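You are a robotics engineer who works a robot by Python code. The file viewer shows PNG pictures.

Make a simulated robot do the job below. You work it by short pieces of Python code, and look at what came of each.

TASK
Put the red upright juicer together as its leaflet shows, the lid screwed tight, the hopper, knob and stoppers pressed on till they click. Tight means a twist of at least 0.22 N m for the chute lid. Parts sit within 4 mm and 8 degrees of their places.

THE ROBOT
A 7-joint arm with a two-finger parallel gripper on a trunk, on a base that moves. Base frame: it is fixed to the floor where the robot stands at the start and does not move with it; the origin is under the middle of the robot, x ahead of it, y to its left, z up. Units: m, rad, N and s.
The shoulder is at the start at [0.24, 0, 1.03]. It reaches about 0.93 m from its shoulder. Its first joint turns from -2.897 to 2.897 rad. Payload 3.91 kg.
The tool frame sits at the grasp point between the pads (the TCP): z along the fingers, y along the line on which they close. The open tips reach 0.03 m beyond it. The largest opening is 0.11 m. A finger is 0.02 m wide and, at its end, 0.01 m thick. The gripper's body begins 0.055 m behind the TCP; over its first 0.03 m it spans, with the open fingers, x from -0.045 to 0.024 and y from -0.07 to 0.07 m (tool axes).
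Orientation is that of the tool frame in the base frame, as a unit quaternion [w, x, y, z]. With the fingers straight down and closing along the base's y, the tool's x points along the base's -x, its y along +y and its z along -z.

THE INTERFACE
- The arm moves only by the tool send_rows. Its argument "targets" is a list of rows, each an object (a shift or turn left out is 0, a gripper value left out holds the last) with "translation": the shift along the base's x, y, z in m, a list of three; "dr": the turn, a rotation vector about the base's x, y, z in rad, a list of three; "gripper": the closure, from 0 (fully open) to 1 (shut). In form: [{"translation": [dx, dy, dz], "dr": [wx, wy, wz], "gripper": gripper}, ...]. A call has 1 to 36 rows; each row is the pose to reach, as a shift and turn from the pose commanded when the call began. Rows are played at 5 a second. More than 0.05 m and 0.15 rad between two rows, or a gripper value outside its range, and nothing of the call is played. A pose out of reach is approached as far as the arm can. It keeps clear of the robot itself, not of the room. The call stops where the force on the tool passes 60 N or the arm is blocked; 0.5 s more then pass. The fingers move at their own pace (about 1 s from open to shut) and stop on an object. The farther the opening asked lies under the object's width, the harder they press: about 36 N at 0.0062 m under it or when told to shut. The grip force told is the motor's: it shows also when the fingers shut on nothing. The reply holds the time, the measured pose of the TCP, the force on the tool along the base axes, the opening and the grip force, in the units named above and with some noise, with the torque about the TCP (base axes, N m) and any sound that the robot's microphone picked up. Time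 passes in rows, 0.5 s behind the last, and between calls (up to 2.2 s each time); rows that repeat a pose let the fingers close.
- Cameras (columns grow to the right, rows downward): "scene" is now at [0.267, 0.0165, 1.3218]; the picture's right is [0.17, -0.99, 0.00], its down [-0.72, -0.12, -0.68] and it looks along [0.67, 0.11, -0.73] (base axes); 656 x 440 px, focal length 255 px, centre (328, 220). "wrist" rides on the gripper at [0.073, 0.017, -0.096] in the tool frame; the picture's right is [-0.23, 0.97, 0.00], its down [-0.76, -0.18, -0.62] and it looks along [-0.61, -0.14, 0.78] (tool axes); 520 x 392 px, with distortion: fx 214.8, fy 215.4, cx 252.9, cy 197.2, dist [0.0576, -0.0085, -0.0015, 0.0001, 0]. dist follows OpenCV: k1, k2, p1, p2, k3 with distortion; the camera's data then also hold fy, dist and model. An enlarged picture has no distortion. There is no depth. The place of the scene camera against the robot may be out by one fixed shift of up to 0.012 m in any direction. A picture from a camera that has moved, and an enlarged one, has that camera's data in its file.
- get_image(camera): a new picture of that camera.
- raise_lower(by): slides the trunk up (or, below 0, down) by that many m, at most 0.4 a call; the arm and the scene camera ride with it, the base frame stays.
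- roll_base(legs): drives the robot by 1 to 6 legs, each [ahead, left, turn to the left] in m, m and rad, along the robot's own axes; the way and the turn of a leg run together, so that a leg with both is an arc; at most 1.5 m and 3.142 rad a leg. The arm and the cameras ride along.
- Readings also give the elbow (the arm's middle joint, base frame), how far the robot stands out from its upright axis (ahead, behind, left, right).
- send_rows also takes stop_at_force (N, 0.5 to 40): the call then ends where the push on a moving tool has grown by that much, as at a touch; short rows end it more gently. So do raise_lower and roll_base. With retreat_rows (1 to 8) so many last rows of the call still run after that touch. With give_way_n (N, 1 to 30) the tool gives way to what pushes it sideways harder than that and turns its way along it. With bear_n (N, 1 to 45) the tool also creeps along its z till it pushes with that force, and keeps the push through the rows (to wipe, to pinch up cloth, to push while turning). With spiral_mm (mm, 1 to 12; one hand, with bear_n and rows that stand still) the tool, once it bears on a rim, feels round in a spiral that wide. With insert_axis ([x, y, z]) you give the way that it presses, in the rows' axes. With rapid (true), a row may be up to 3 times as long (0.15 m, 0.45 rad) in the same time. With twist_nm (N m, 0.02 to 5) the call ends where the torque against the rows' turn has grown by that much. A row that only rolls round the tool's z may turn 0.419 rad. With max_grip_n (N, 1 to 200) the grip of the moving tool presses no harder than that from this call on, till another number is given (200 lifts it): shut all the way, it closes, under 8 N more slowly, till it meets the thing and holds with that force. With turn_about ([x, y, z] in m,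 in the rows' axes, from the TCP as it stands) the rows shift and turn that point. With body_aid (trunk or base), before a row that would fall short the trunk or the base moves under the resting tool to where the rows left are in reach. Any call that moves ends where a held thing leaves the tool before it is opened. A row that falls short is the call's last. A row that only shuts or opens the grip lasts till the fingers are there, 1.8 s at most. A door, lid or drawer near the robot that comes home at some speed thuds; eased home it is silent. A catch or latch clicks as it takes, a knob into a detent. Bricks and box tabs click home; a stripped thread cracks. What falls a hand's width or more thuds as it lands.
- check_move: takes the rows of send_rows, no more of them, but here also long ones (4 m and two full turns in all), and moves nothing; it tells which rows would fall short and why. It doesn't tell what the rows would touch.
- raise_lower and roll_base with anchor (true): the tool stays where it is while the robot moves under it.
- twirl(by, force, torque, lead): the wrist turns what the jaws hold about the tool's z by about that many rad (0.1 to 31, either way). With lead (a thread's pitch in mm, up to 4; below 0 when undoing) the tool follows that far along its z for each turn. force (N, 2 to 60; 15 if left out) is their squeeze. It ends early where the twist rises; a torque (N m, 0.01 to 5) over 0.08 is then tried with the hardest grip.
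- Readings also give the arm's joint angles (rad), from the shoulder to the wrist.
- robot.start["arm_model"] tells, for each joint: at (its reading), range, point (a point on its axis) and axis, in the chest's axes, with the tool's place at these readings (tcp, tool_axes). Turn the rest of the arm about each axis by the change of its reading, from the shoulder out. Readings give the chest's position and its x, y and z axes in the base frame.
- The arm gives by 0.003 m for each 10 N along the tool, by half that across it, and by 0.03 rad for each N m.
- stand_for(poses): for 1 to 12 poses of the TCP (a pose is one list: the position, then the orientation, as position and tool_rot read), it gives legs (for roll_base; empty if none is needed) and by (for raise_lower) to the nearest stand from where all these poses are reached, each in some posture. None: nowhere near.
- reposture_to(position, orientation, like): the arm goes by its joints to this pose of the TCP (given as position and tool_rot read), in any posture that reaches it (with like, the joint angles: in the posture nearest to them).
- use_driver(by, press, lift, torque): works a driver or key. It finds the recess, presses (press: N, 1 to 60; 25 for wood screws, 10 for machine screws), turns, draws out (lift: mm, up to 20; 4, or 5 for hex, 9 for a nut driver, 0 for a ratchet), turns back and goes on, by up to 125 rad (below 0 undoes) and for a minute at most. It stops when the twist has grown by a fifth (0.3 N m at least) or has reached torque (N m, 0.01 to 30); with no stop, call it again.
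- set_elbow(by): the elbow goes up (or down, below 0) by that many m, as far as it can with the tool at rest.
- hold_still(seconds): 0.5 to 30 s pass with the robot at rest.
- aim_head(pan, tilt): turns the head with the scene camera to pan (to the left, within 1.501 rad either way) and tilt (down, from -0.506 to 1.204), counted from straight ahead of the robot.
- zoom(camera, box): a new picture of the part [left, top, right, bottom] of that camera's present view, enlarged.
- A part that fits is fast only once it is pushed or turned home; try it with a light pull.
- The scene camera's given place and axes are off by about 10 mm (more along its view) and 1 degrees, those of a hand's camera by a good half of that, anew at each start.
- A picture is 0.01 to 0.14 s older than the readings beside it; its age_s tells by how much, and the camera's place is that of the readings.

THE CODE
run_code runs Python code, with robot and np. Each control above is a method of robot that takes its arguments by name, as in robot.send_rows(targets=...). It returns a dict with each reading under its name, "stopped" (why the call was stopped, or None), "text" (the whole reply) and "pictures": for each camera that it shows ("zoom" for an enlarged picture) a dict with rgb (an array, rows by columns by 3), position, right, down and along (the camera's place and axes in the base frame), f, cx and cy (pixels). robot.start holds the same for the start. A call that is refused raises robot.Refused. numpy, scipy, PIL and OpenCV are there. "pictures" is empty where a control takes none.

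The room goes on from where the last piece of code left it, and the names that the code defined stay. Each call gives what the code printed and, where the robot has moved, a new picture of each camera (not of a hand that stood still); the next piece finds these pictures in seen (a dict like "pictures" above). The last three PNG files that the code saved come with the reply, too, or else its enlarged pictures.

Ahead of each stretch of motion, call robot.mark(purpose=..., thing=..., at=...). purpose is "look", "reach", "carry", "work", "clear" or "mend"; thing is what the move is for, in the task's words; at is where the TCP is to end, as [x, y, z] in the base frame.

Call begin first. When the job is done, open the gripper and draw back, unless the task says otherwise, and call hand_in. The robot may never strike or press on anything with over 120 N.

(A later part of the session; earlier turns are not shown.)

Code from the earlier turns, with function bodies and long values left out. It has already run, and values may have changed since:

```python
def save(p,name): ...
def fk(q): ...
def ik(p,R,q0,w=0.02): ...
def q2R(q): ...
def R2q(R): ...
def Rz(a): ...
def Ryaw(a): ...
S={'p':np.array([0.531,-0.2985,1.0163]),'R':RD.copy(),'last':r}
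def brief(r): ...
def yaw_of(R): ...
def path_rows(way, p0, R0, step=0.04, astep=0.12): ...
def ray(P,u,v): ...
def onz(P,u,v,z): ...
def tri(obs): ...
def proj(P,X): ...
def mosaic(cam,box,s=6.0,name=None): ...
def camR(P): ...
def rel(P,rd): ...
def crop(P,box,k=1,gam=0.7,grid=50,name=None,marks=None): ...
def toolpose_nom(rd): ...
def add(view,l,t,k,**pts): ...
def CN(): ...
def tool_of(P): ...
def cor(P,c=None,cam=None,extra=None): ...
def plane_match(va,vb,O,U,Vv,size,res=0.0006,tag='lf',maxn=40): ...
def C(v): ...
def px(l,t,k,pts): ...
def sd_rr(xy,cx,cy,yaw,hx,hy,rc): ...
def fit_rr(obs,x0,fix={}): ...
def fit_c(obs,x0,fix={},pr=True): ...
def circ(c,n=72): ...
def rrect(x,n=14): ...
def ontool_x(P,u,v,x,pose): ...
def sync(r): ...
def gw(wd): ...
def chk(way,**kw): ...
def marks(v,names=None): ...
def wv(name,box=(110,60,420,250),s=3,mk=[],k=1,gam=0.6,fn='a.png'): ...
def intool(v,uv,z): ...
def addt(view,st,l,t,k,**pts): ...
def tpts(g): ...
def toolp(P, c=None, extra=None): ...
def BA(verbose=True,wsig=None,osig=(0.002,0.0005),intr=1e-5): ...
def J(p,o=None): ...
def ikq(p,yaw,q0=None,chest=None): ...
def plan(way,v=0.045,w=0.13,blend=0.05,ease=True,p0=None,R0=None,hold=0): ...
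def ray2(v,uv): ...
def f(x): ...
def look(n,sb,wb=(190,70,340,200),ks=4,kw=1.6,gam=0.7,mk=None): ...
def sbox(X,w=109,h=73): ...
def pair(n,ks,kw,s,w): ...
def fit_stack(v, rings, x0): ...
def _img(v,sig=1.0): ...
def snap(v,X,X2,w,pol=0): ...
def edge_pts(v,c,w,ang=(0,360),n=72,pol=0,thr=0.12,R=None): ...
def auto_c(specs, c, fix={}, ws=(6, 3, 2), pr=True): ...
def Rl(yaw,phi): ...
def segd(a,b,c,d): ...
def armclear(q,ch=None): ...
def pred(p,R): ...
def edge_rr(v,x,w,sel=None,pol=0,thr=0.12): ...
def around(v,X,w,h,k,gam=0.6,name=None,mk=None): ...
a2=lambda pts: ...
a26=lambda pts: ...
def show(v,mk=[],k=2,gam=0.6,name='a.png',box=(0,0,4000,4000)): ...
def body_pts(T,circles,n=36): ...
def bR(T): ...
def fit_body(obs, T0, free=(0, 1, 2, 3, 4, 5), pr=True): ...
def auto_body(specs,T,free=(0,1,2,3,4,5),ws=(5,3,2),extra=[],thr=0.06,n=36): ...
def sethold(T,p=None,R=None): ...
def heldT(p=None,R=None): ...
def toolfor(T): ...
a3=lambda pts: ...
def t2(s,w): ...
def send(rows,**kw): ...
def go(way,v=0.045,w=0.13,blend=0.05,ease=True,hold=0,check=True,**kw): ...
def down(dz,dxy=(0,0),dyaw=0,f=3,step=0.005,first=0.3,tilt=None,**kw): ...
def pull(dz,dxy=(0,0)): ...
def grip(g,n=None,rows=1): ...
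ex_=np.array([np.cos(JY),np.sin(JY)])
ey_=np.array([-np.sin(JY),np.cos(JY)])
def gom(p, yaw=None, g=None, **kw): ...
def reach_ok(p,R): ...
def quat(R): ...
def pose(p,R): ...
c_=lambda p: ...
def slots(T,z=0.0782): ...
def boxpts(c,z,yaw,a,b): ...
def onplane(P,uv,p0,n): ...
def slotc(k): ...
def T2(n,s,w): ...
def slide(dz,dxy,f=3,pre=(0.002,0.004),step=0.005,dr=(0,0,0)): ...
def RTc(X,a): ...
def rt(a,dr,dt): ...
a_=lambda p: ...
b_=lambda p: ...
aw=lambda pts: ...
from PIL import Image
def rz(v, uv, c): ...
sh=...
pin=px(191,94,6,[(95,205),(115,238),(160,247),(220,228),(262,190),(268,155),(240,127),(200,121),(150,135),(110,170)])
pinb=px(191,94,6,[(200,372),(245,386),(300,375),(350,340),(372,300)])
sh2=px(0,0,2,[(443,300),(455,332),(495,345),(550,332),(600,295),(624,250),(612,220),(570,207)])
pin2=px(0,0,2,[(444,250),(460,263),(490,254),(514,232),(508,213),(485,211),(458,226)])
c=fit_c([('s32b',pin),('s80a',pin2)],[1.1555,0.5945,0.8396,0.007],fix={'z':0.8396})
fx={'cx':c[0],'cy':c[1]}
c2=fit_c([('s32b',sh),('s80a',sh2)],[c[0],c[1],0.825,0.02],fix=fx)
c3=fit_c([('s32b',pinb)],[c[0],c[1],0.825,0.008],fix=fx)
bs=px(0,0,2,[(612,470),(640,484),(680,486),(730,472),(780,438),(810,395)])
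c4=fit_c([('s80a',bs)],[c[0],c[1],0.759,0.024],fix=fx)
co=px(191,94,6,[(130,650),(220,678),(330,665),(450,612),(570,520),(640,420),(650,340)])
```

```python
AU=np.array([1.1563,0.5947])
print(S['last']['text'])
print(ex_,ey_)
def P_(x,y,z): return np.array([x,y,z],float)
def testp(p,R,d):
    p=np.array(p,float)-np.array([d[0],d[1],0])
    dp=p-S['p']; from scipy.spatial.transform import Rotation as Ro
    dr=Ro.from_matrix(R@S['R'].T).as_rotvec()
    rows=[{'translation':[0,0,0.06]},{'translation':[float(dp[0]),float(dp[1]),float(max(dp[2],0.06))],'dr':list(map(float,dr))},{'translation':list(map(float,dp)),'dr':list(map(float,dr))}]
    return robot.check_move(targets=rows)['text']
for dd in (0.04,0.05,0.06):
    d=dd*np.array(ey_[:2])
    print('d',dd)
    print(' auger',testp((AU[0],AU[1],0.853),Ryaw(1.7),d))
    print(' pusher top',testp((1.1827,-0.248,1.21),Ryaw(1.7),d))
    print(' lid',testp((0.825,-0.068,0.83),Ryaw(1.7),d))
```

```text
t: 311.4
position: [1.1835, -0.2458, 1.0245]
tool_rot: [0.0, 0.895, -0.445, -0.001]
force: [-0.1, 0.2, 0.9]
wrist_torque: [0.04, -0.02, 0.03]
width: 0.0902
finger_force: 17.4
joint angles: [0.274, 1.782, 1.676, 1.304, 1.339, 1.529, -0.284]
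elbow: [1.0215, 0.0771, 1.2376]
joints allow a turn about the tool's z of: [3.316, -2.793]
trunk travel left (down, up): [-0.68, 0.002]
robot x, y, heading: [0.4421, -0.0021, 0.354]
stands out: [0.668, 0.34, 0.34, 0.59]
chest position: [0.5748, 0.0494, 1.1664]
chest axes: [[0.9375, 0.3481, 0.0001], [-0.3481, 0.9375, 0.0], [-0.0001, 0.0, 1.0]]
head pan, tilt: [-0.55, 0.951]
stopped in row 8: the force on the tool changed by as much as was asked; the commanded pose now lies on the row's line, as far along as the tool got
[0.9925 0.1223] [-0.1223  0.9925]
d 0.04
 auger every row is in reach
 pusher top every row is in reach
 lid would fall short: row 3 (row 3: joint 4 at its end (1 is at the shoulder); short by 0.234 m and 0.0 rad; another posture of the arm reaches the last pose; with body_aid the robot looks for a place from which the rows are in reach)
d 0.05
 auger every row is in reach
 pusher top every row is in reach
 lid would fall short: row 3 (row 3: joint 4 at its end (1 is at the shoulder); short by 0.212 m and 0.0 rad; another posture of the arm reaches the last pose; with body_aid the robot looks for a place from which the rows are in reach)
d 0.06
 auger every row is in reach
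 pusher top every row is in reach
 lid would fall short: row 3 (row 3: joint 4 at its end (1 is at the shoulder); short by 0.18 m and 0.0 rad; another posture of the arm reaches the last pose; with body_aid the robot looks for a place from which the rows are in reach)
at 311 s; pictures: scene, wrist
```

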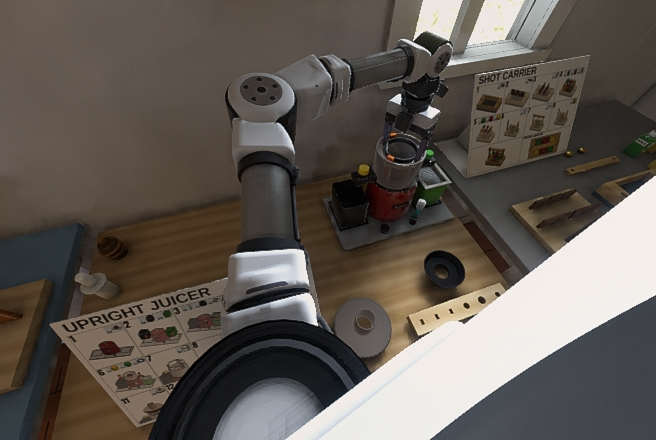

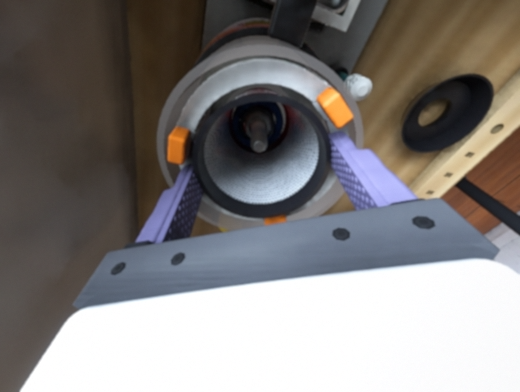

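```python
k=1.3
lid_o=px(0,0,k,[(110,700),(128,615),(175,545),(240,503),(320,487),(400,503),(470,548),(525,620),(555,700),(557,770),(535,850),(485,912),(420,950),(360,960)])
ch_o=px(0,0,k,[(279,650),(290,605),(320,580),(355,572),(400,585),(432,620),(443,665),(432,710),(400,736),(365,742),(320,728),(290,695)])
ch_i=px(0,0,k,[(287,650),(298,610),(323,588),(355,581),(396,593),(425,624),(435,665),(425,705),(397,727),(365,733),(324,720),(297,690)])
hp_o=px(0,0,k,[(810,225),(822,175),(865,133),(930,118),(1000,133),(1070,178),(1120,245),(1135,300),(1118,362),(1070,402),(1020,411),(950,398),(885,358),(830,295)])
hp_f=px(0,0,k,[(825,250),(838,210),(875,182),(920,173),(975,187),(1030,222),(1066,275),(1075,315),(1062,362),(1030,392)])
hp_h=px(0,0,k,[(886,272),(900,240),(935,226),(975,238),(1003,268),(1011,300),(997,330),(963,340),(925,328),(895,300)])
for v in ['s1','s3','s9','s47r','w3','w39c','w45c','w45d']:
    P=C(v); 
    print(v, P['rgb'].shape if 'rgb' in P else None, np.round(P['position'],3), np.round(proj(P,np.array([0.825,-0.068,0.83])),0), np.round(proj(P,np.array([0.94,-0.333,0.79])),0))
```

```text
s1 (959, 2279, 3) [0.262 0.009 1.46 ] [[1376.  601.]] [[1795.  523.]]
s3 (899, 1319, 3) [0.692 0.011 1.443] [[-317.  610.]] [[283. 419.]]
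s9 (1260, 1440, 3) [0.692 0.011 1.443] [[ 282. 1000.]] [[883. 810.]]
s47r (780, 1170, 3) [0.684 0.048 1.446] [[234. 452.]] [[699. 119.]]
w3 (1423, 2048, 3) [ 0.807 -0.391  1.165] [[1787.  592.]] [[596. 752.]]
w39c (449, 945, 3) [ 0.89  -0.394  0.95 ] [[-807.  812.]] [[ 408. -394.]]
w45c (401, 915, 3) [ 0.885 -0.345  0.952] [[-924.  758.]] [[ 474. -538.]]
w45d (558, 521, 3) [ 0.885 -0.345  0.952] [[-567.  362.]] [[ 827. -930.]]
at 311 s; pictures: none, as the robot has not moved
```

```python
_=show('s1',k=3,name='a.png',box=(1230,520,1520,760))
_=show('w3',k=1.5,name='b.png',box=(1400,250,2048,950))
_=show('s1',k=4,name='c.png',box=(1680,440,1900,620))
```

```text
at 311 s; pictures: a.png, b.png, c.png
```

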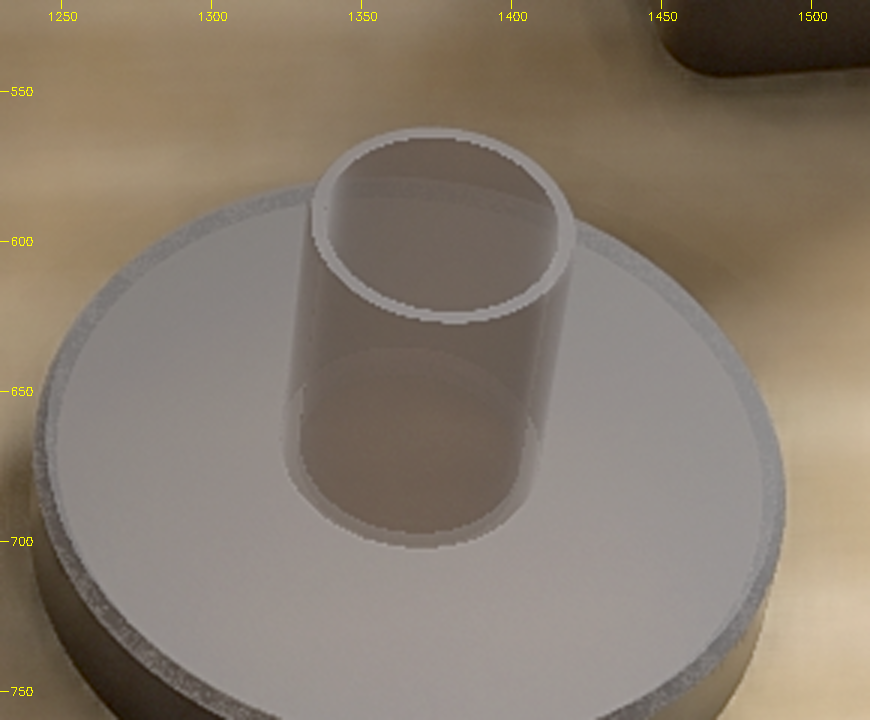

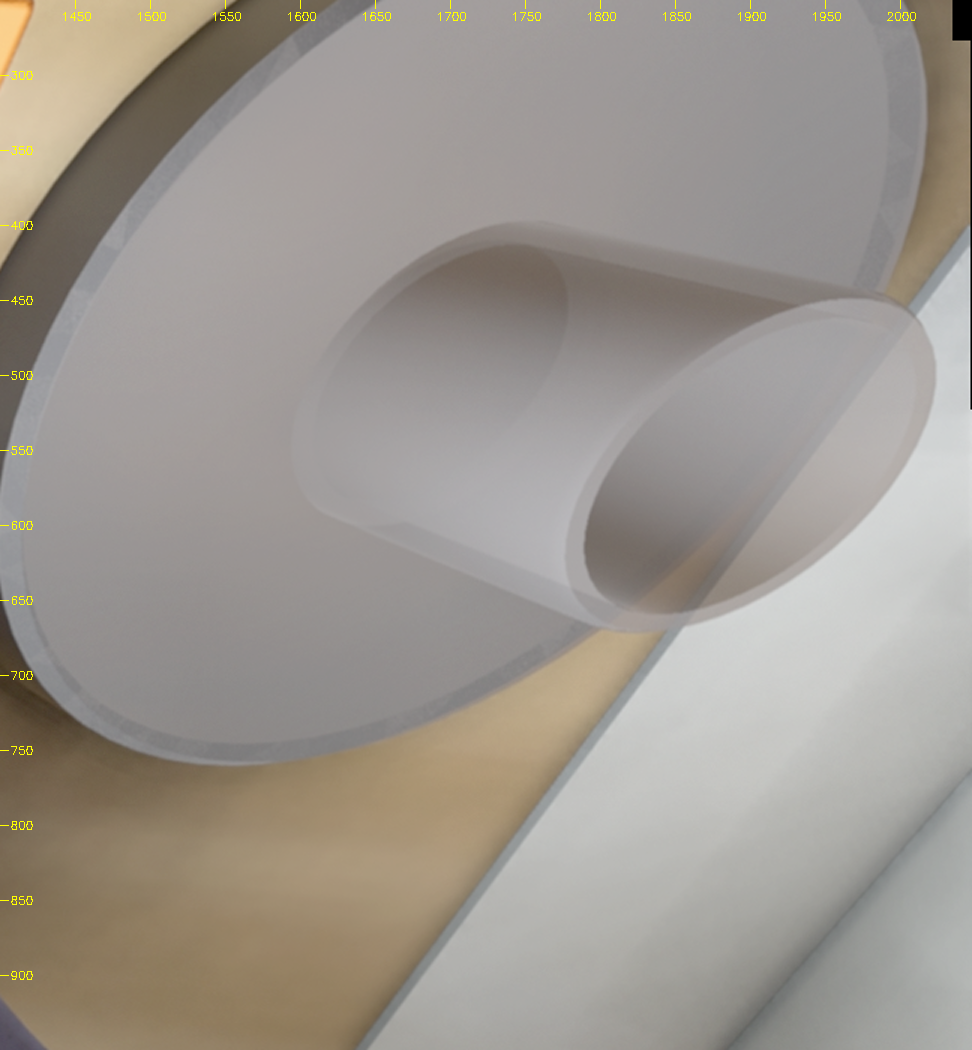

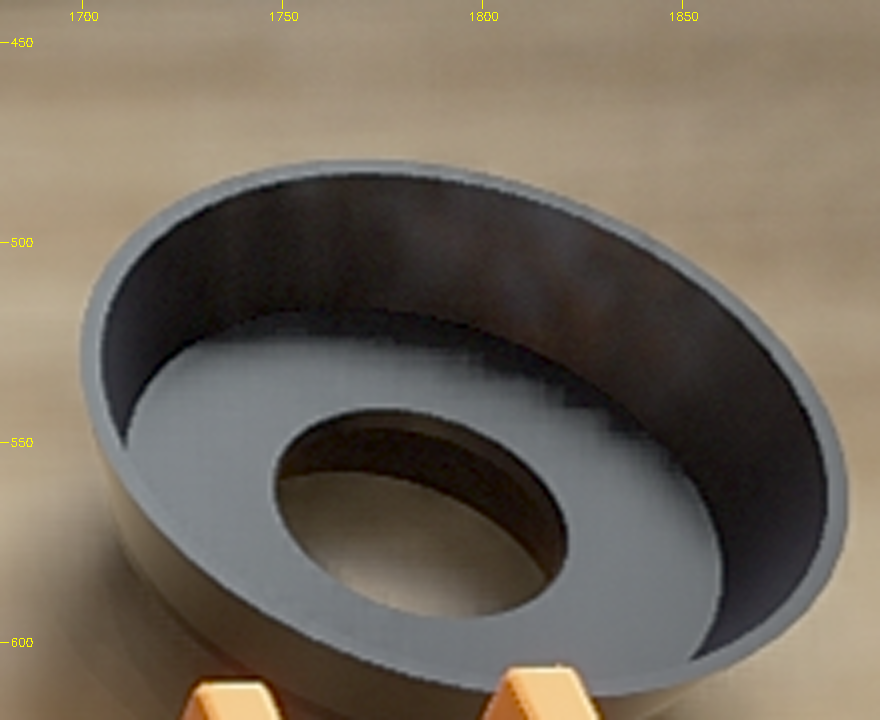

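```python
ch1=px(1230,520,3,[(311,205),(325,170),(370,138),(435,127),(500,140),(555,180),(577,235),(560,280),(510,314),(455,324),(390,310),(335,268)])
ch3=px(1400,250,1.5,[(565,555),(585,480),(650,395),(750,328),(850,297),(915,315),(936,370),(910,450),(830,545),(730,610),(640,632),(585,612)])
LC=fit_c([('s80b',ch_o),('s1',ch1),('w3',ch3)],[0.825,-0.068,0.84,0.024])
LCi=fit_c([('s80b',ch_i)],[LC[0],LC[1],LC[2],0.021],fix={'z':LC[2]})
l1=px(1230,520,3,[(33,450),(55,360),(120,270),(210,208),(300,182),(600,228),(690,295),(760,390),(786,500),(765,600),(700,680)])
l3=px(1400,250,1.5,[(0,480),(40,350),(130,205),(230,90),(330,5),(927,100),(915,210),(40,685),(120,745),(230,766),(380,745),(520,680)])
LO=fit_c([('s80b',lid_o),('s1',l1),('w3',l3)],[0.825,-0.068,0.78,0.07])
h1=px(1680,440,4,[(80,355),(110,270),(200,195),(350,158),(500,175),(650,238),(780,340),(848,490),(815,595),(720,668),(590,696),(440,680),(280,618),(140,490)])
HO=fit_c([('s80b',hp_o),('s1',h1)],[0.94,-0.333,0.79,0.05])
hh1=px(1680,440,4,[(274,485),(305,432),(385,408),(480,432),(550,490),(569,540),(540,595),(460,618),(370,597),(300,545)])
HH=fit_c([('s80b',hp_h),('s1',hh1)],[0.94,-0.333,0.775,0.02])
hf1=px(1680,440,4,[(128,435),(170,360),(320,308),(480,328),(610,400),(700,490),(723,570),(700,650)])
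HF=fit_c([('s80b',hp_f),('s1',hf1)],[0.94,-0.333,0.775,0.04])
_=show('s1',k=3,name='a.png',box=(1230,600,1520,860))
_=show('w3',k=1.5,name='b.png',box=(250,350,950,1050))
_=show('s1',k=6,name='c.png',box=(640,620,900,790))
```

```text
{'cx': 0.8133, 'cy': -0.0669, 'z': 0.8486, 'r': 0.0236} res rms 0.48 n 36
{'cx': 0.8125, 'cy': -0.0669, 'z': 0.8486, 'r': 0.0213} res [ 0.   0.2  0.  -0.2 -0.1  0.  -0.   0.5 -0.1 -0.3 -0.   0. ]
{'cx': 0.8131, 'cy': -0.0665, 'z': 0.7827, 'r': 0.071} res rms 0.59 n 37
{'cx': 0.9123, 'cy': -0.3244, 'z': 0.7997, 'r': 0.0553} res [ 0.   0.3  0.4  0.4 -0.2 -1.  -0.6  0.2  0.4  0.7  0.3 -0.3 -1.6 -0.8  0.6 -0.3 -0.4  0.5  0.6 -0.3 -0.1 -0.1 -0.4 -0.   0.3  0.1  0.2 -1.1]
{'cx': 0.9123, 'cy': -0.3244, 'z': 0.7787, 'r': 0.0218} res [ 0.2 -0.4  0.5  0.7  0.2  0.1  0.3  0.1 -0.1  0.3  0.1 -0.3  0.  -0.3 -0.5 -0.2 -0.2  0.  -0.1 -0.2]
{'cx': 0.9117, 'cy': -0.3239, 'z': 0.7791, 'r': 0.044} res [-0.4  0.2  0.   0.4 -0.5 -0.1 -0.3 -0.  -0.1  0.2 -0.3  0.2 -0.   0.3 -0.8  0.4  0.2  0.1]
at 311 s; pictures: a.png, b.png, c.png
```

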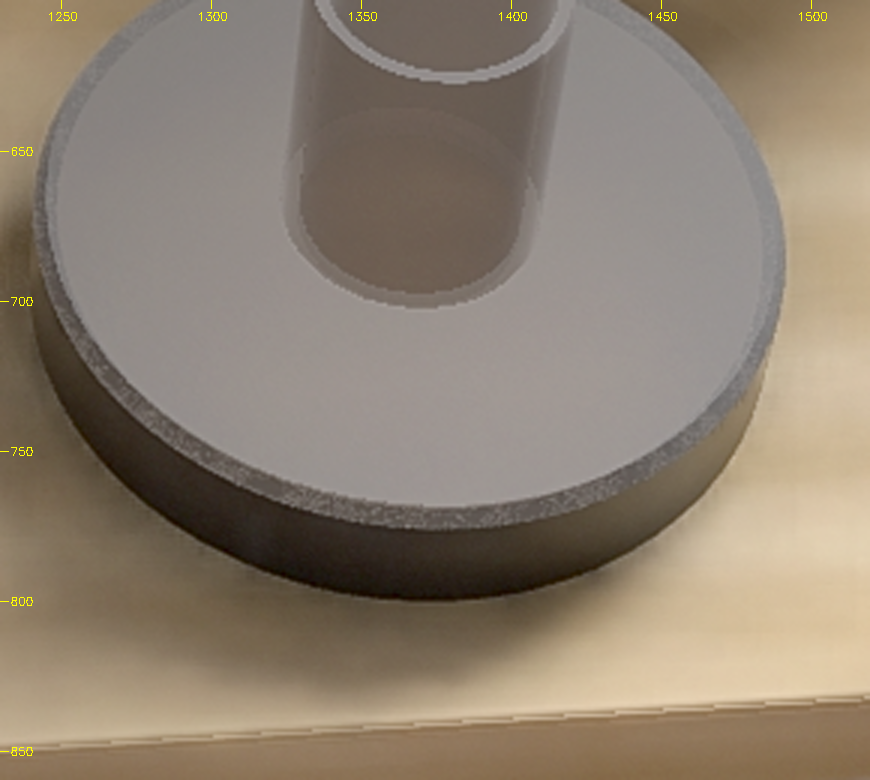

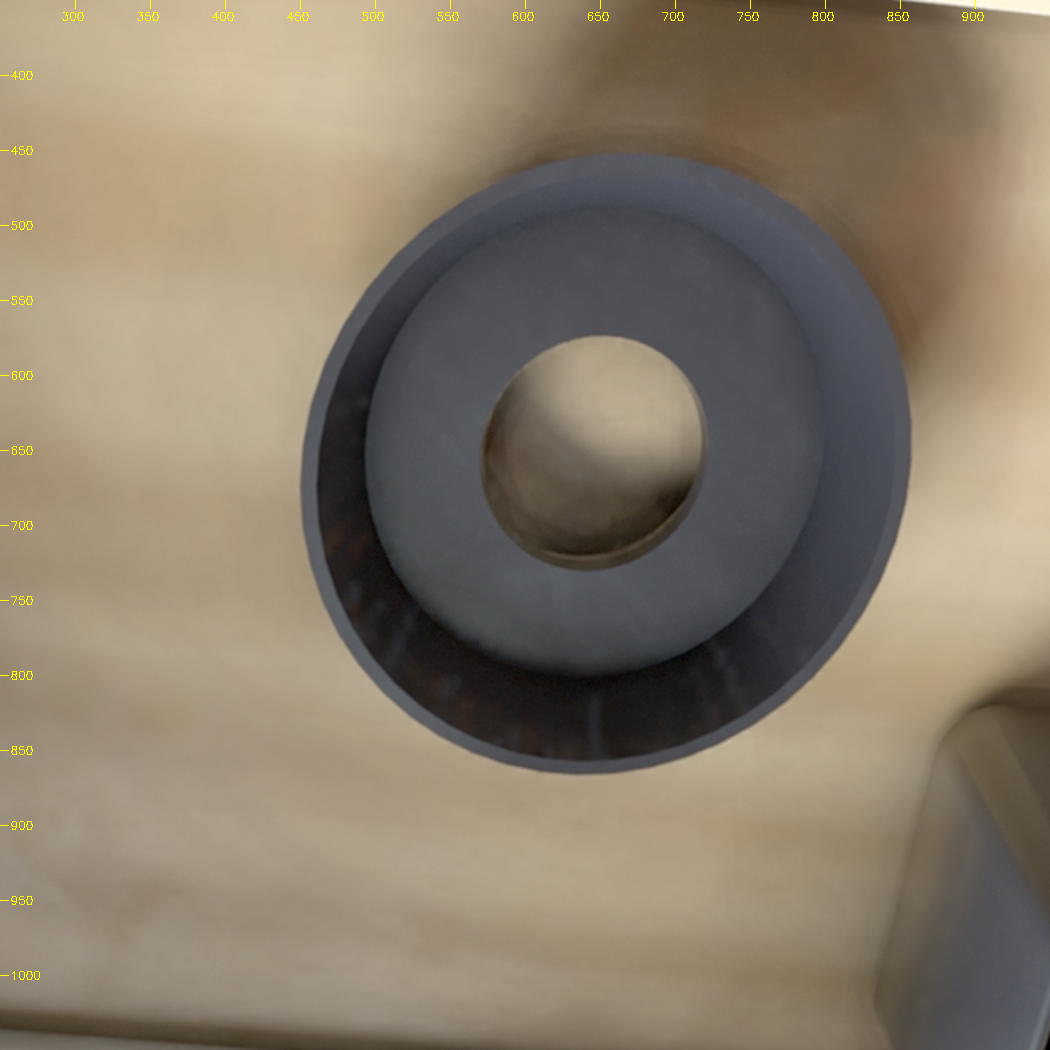

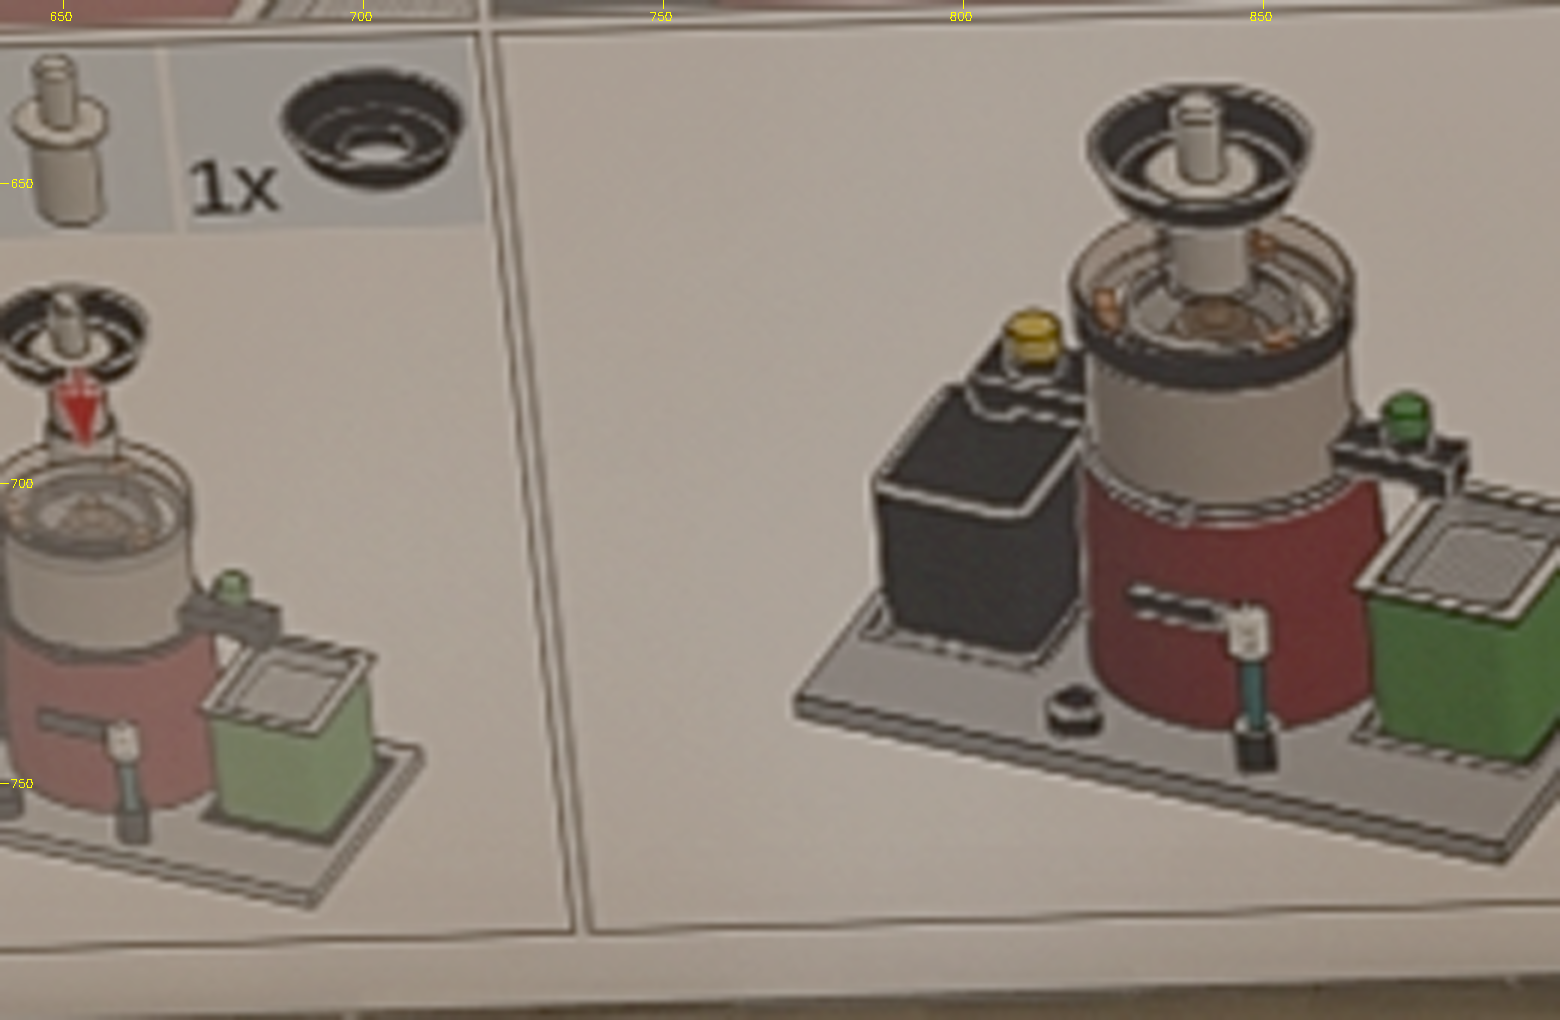

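```python
P0=robot.start['pictures']['scene']
import cv2
im=cv2.resize(np.ascontiguousarray(P0['rgb']),None,fx=2,fy=2,interpolation=cv2.INTER_CUBIC)
im=(255*(im/255.)**0.65).astype(np.uint8)
def basepoly(c,h,a=0.34):
    R=np.array([[np.cos(h),-np.sin(h)],[np.sin(h),np.cos(h)]])
    return [np.array(c)+R@np.array(v) for v in [(a,-a),(a,a),(-0.0,a)]]
for z,col in ((0,(255,0,255)),(0.35,(0,255,0))):
  for c_ in [(0.435,0.058)]:
    pts=basepoly(c_,0.354)
    for a,b in zip(pts[:-1],pts[1:]):
        for t in np.linspace(0,1,30):
            X=np.r_[a+(b-a)*t,z]; uv=np.array(proj(P0,X)).ravel()
            cv2.circle(im,(int(uv[0]*2),int(uv[1]*2)),2,col,-1)
Image.fromarray(im).save('a.png')
```

```text
at 311 s; pictures: a.png
```

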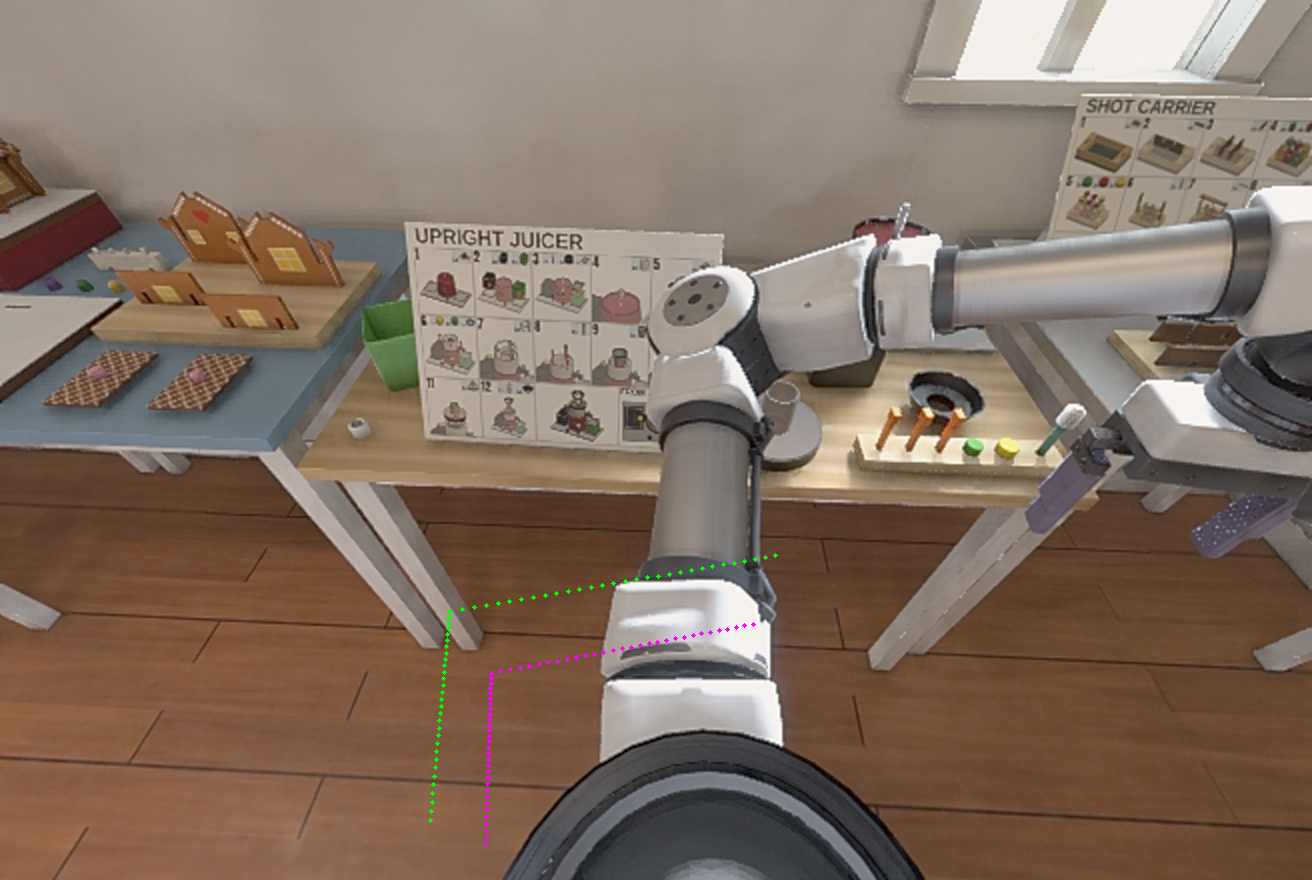

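```python
robot.mark(purpose='clear',thing='strainer',at=[1.182,-0.248,1.085])
g=gw(0.097)
rows=[{'gripper':g},{'translation':[0,0,0.006],'gripper':g},{'translation':[0,0,0.022],'gripper':g},{'translation':[0,0,0.045],'gripper':g},{'translation':[0,0,0.06],'gripper':g}]
r=send(rows)
wv('w80',fn='a.png')
mosaic('scene',sbox((1.1827,-0.248,0.99)),s=6,name='s80')
_=show('s80',k=2,name='b.png')
```

```text
t 313.2 TCP [ 1.1833 -0.248   1.0849] yaw 2.218 z [-0.0047 -0.0094] F [-0.3, 0.5, 0.9] T [-0.01, -0.02, 0.0] w 0.0966 ff 0.1 stop: None
  q [0.281, 1.854, 1.618, 1.253, 1.281, 1.609, -0.257] elb [1.0179, 0.0759, 1.2623] chest [0.5749, 0.0494, 1.1664]
  >> joints allow a turn about the tool's z of: [3.142, -2.793]
  meas-cmd mm [ 1.1 -0.   0.5] [-0.008   0.003  -0.0015]
at 313 s; pictures: scene, wrist, a.png, b.png
```

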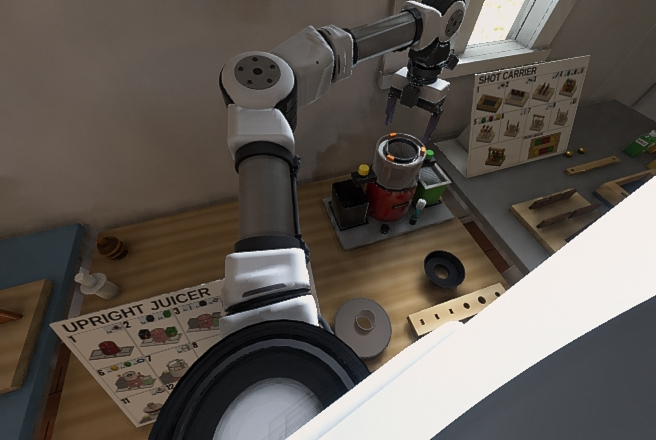

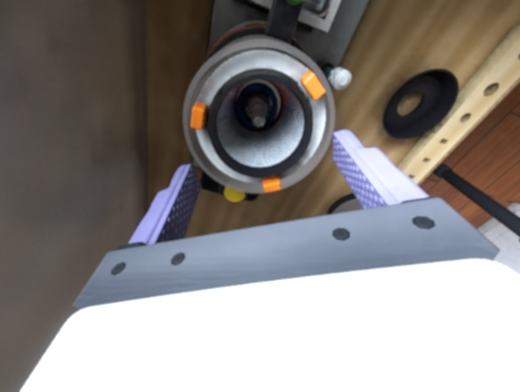

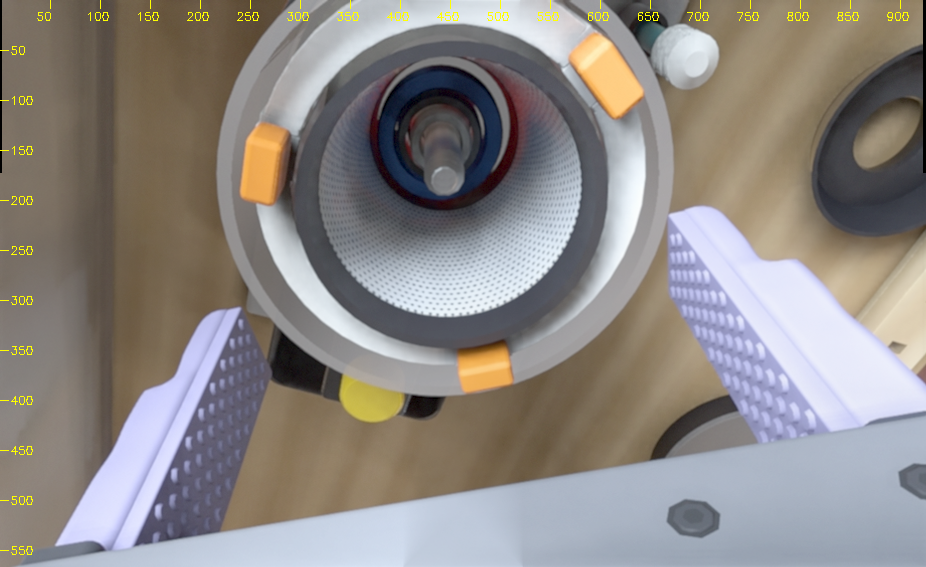

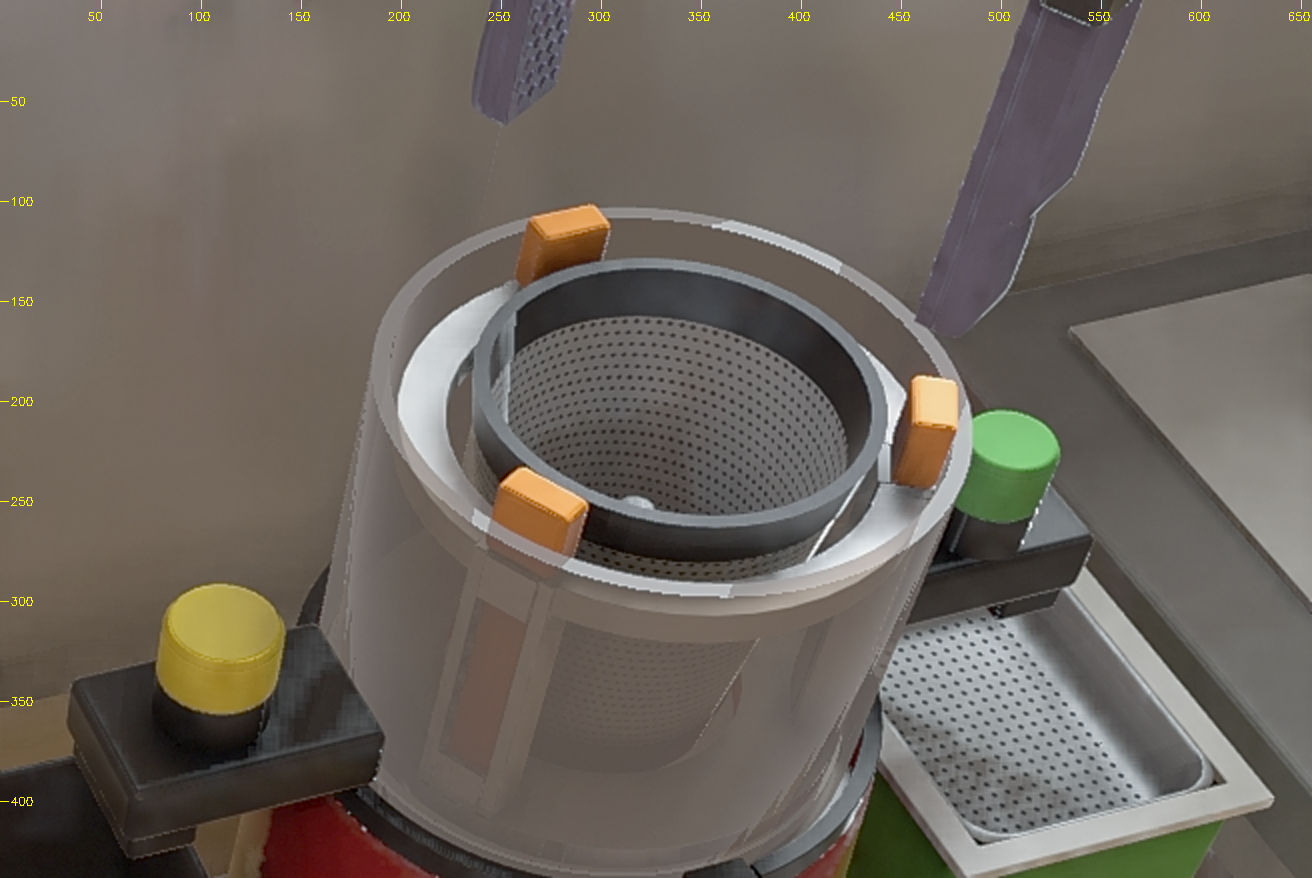

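```python
print('shaft w',np.round(onz(C('w80'),444,181,0.9686),4))
st=auto_c([('w80',(0,360),0)],[1.1827,-0.248,1.004,0.0453],fix={'z':1.004}) if False else None
rim=px(0,0,2,[(474,385),(492,330),(560,278),(660,258),(760,278),(845,335),(887,410),(865,470),(800,514),(710,528),(620,512)])
_=fit_c([('s80',rim)],[1.1827,-0.248,1.004,0.0453],fix={'r':0.0453})
br=px(0,0,2,[(371,370),(395,295),(470,235),(620,207),(760,228),(880,292),(955,375),(971,440),(940,510),(850,572),(720,598),(580,575),(450,505),(390,435)])
_=fit_c([('s80',br)],[1.1827,-0.248,1.0035,0.0655],fix={'r':0.0655})
bw=[(217,170),(240,70),(240,265),(310,350),(430,395),(540,375),(620,315),(665,235),(673,160),(650,65)]
_=fit_c([('w80',bw)],[1.1827,-0.248,1.0035,0.0655],fix={'z':1.0035})
robot.mark(purpose='reach',thing='auger',at=[AU[0],AU[1],0.855])
r=robot.roll_base(legs=[[0.0138,0.0584,0]])
print(r['text']); S['cmd']=None; sync(r)
```

```text
shaft w [ 1.1825 -0.2472  0.9686]
{'cx': 1.1852, 'cy': -0.2521, 'z': 1.0014, 'r': 0.0453} res [ 0.5 -1.2 -1.2  0.9  1.  -0.6  0.1 -0.4  0.   0.4 -0.1]
{'cx': 1.1834, 'cy': -0.248, 'z': 1.003, 'r': 0.0655} res [-0.1  0.   0.5 -0.   0.2 -1.  -0.   0.5 -0.3 -0.3  0.9  0.4 -0.4 -0.4]
{'cx': 1.1832, 'cy': -0.2484, 'z': 1.0035, 'r': 0.0656} res [ 0.4  0.7 -0.5 -0.9 -0.1  0.4  0.4  0.2 -0.7 -0.5]
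t: 314.8
position: [1.1772, -0.1873, 1.0854]
tool_rot: [0.004, 0.895, -0.445, 0.0]
force: [-0.7, 0.4, 0.4]
wrist_torque: [0.0, -0.03, 0.0]
width: 0.0966
finger_force: 0.1
joint angles: [0.281, 1.854, 1.618, 1.253, 1.281, 1.609, -0.257]
elbow: [1.01, 0.1353, 1.2636]
trunk travel left (down, up): [-0.68, 0.002]
robot x, y, heading: [0.439, 0.0592, 0.356]
stands out: [0.672, 0.34, 0.34, 0.589]
chest position: [0.568, 0.1074, 1.165]
chest axes: [[0.9375, 0.3481, 0.0], [-0.3481, 0.9375, 0.0002], [0.0001, -0.0002, 1.0]]
head pan, tilt: [-0.55, 0.951]
t 314.8 TCP [ 1.1767 -0.1873  1.0844] yaw 2.220 z [-0.0048 -0.0079] F [-0.7, 0.4, 0.4] T [0.0, -0.03, 0.0] w 0.0966 ff 0.1 stop: None
  q [0.281, 1.854, 1.618, 1.253, 1.281, 1.609, -0.257] elb [1.01, 0.1353, 1.2636] chest [0.568, 0.1074, 1.165]
at 315 s; pictures: scene, wrist
```

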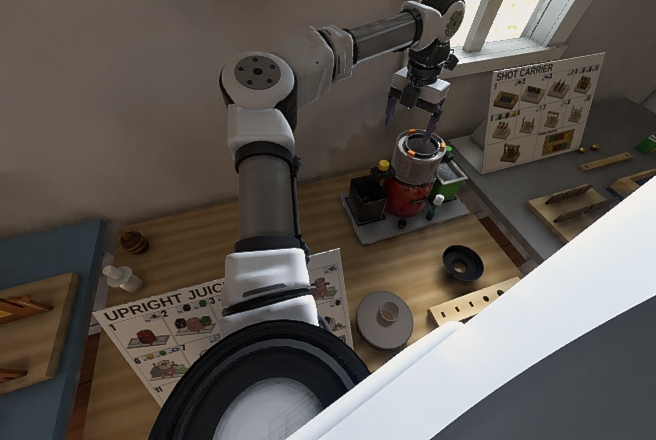

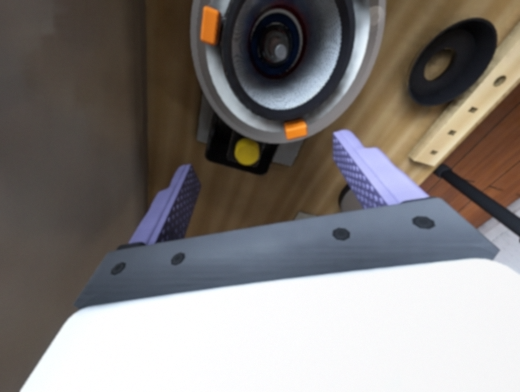

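```python
wv('w81',box=(150,0,420,190),s=4,fn='a.png')
mosaic('scene',sbox((1.1827,-0.248,0.99)),s=6,name='s81')
_=show('s81',k=2,name='b.png')
_=show('w80',k=2.5,name='c.png',box=(200,0,700,420),gam=0.45)
```

```text
at 315 s; pictures: a.png, b.png, c.png
```

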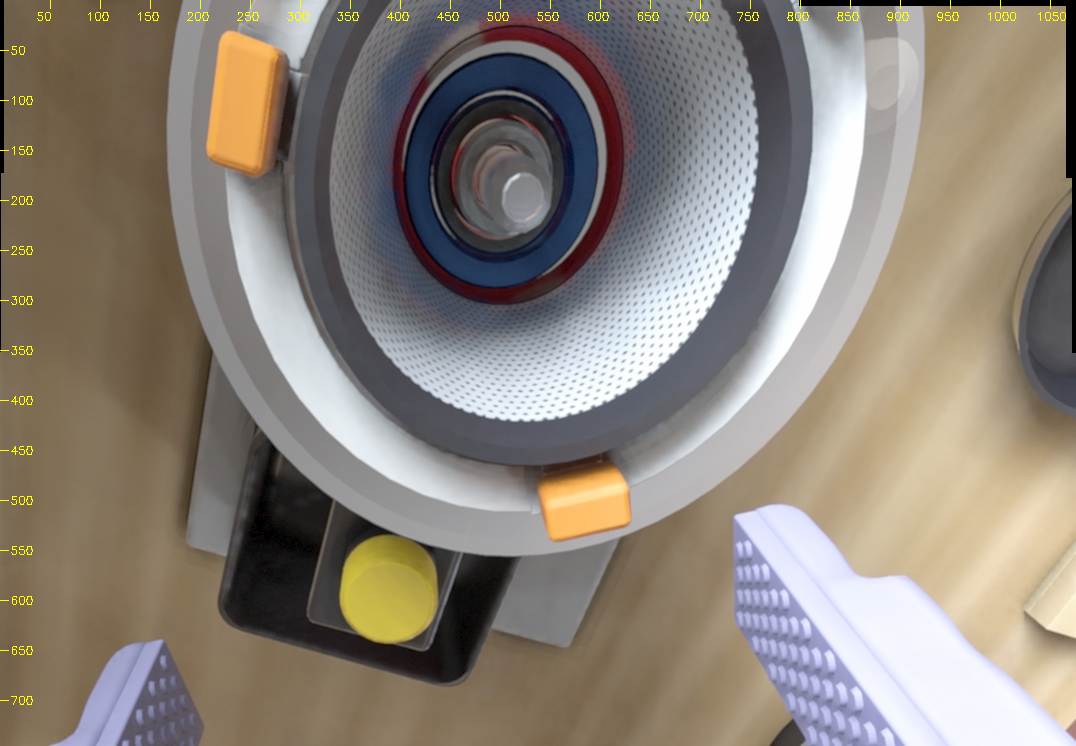

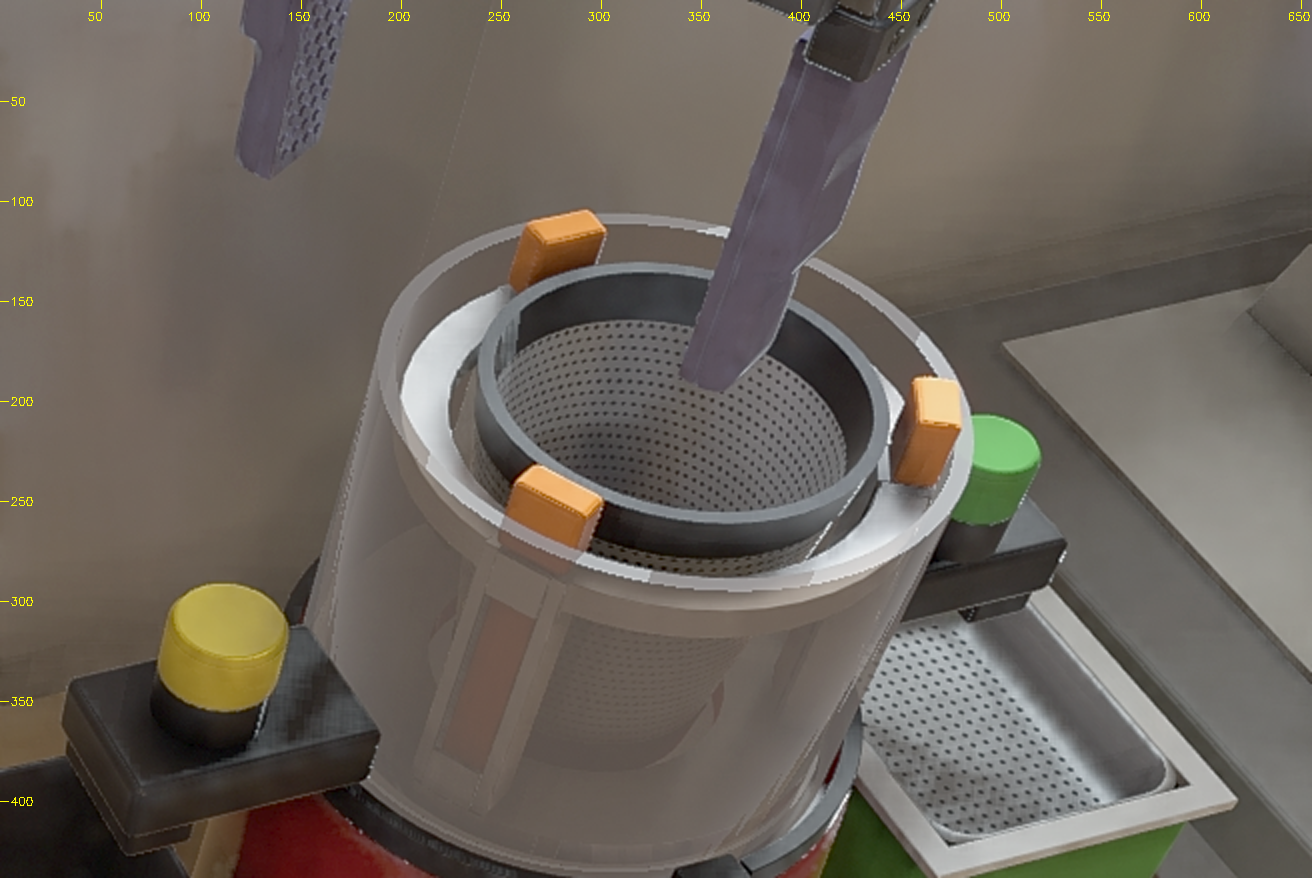

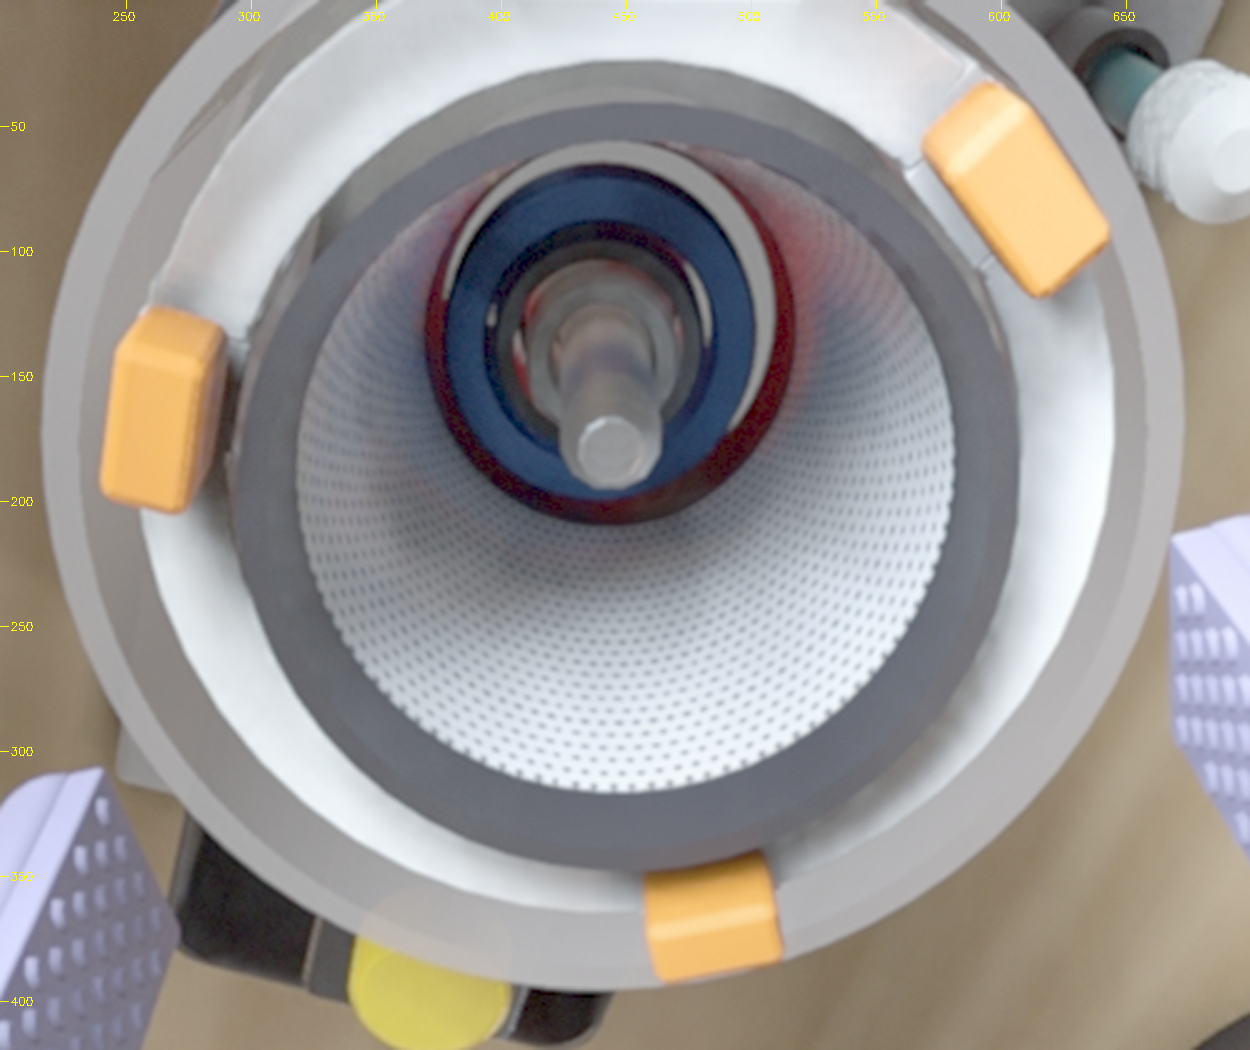

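```python
sw=px(200,0,2.5,[(235,490),(262,360),(350,230),(480,135),(630,101),(790,138),(920,235),(1000,360),(1021,480),(995,630),(910,755),(790,838),(630,870),(470,835),(340,745),(258,620)])
a=fit_c([('w80',sw)],[1.1827,-0.248,1.004,0.0453],fix={'r':0.0453})
a=fit_c([('w80',sw),('s80',rim)],[1.1827,-0.248,1.004,0.0453])
a=fit_c([('w80',bw),('s80',br)],[1.1827,-0.248,1.004,0.0653])
sw1=[(295,190),(303,90),(320,320),(400,425),(520,465),(640,435),(740,350),(800,230),(812,120),(790,30)]
bw1=[(167,140),(180,40),(190,300),(270,450),(400,540),(510,556),(660,520),(800,415),(885,280),(922,120)]
a=fit_c([('w81',sw1)],[1.1827,-0.248,1.004,0.0453],fix={'r':0.0453})
a=fit_c([('w81',bw1)],[1.1827,-0.248,1.004,0.0655],fix={'r':0.0655})
print('shaft w81',np.round(onz(C('w81'),522,197,0.9686),4))
sb=px(200,0,2.5,[(427,335),(445,250),(500,175),(720,170),(778,250),(796,330),(775,425),(705,498),(610,525),(515,498),(448,425)])
a=fit_c([('w80',sb)],[1.1827,-0.248,0.914,0.0275],fix={'z':0.914})
bl=px(200,0,2.5,[(446,335),(470,245),(535,183),(605,166),(680,188),(740,255),(756,330),(735,420),(680,480),(530,480),(468,420)])
a=fit_c([('w80',bl)],[1.1827,-0.248,0.9215,0.024],fix={'z':0.9215})
```

```text
{'cx': 1.182, 'cy': -0.249, 'z': 1.0045, 'r': 0.0453} res [ 0.4  0.2 -0.2  0.2  0.3 -0.3 -0.8 -0.2 -0.1  0.5  0.5  0.5 -0.3 -1.  -0.7  0.1]
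{'cx': 1.1818, 'cy': -0.2494, 'z': 1.0048, 'r': 0.0452} res [ 0.8  0.5 -0.1  0.2  0.1 -0.6 -1.1 -0.6 -0.4  0.3  0.4  0.5 -0.1 -0.6 -0.3  0.6 -0.1 -2.  -2.   0.4  0.7 -0.6  0.3 -0.1  0.3  0.5 -0.2]
{'cx': 1.1831, 'cy': -0.248, 'z': 1.0032, 'r': 0.0656} res [ 0.6  0.9 -0.5 -1.  -0.2  0.4  0.5  0.5 -0.4 -0.1 -0.   0.1  0.5 -0.   0.1 -1.2 -0.2  0.4 -0.5 -0.4  0.8  0.3 -0.4 -0.3]
{'cx': 1.1827, 'cy': -0.2473, 'z': 1.005, 'r': 0.0453} res [-0.3  0.3  0.   0.2 -0.3 -0.3  0.3  0.5  0.  -1.2]
{'cx': 1.1838, 'cy': -0.2458, 'z': 1.0048, 'r': 0.0655} res [-0.  -0.6  0.2  0.8  0.1 -1.1 -1.2  0.2  0.7 -0.2]
shaft w81 [ 1.1831 -0.2464  0.9686]
{'cx': 1.1807, 'cy': -0.2472, 'z': 0.914, 'r': 0.0299} res [-0.1 -0.1  0.3  0.1 -0.5 -0.2  0.4  0.1 -0.  -0.1 -0. ]
{'cx': 1.1832, 'cy': -0.2486, 'z': 0.9215, 'r': 0.0247} res [-0.2 -0.   0.2  0.3  0.  -0.2 -0.5  0.1  0.8 -0.  -0.1]
at 315 s; pictures: none, as the robot has not moved
```

```python
P=C('w81'); 
r=robot.zoom(camera='wrist',box=[255,25,305,68])
Image.fromarray(r['pictures']['zoom']['rgb']).resize((1040,int(1040*r['pictures']['zoom']['rgb'].shape[0]/r['pictures']['zoom']['rgb'].shape[1])),Image.BICUBIC).save('a.png')
_=show('s1',k=8,name='b.png',box=(880,340,990,430))
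```

```text
at 315 s; pictures: a.png, b.png
```

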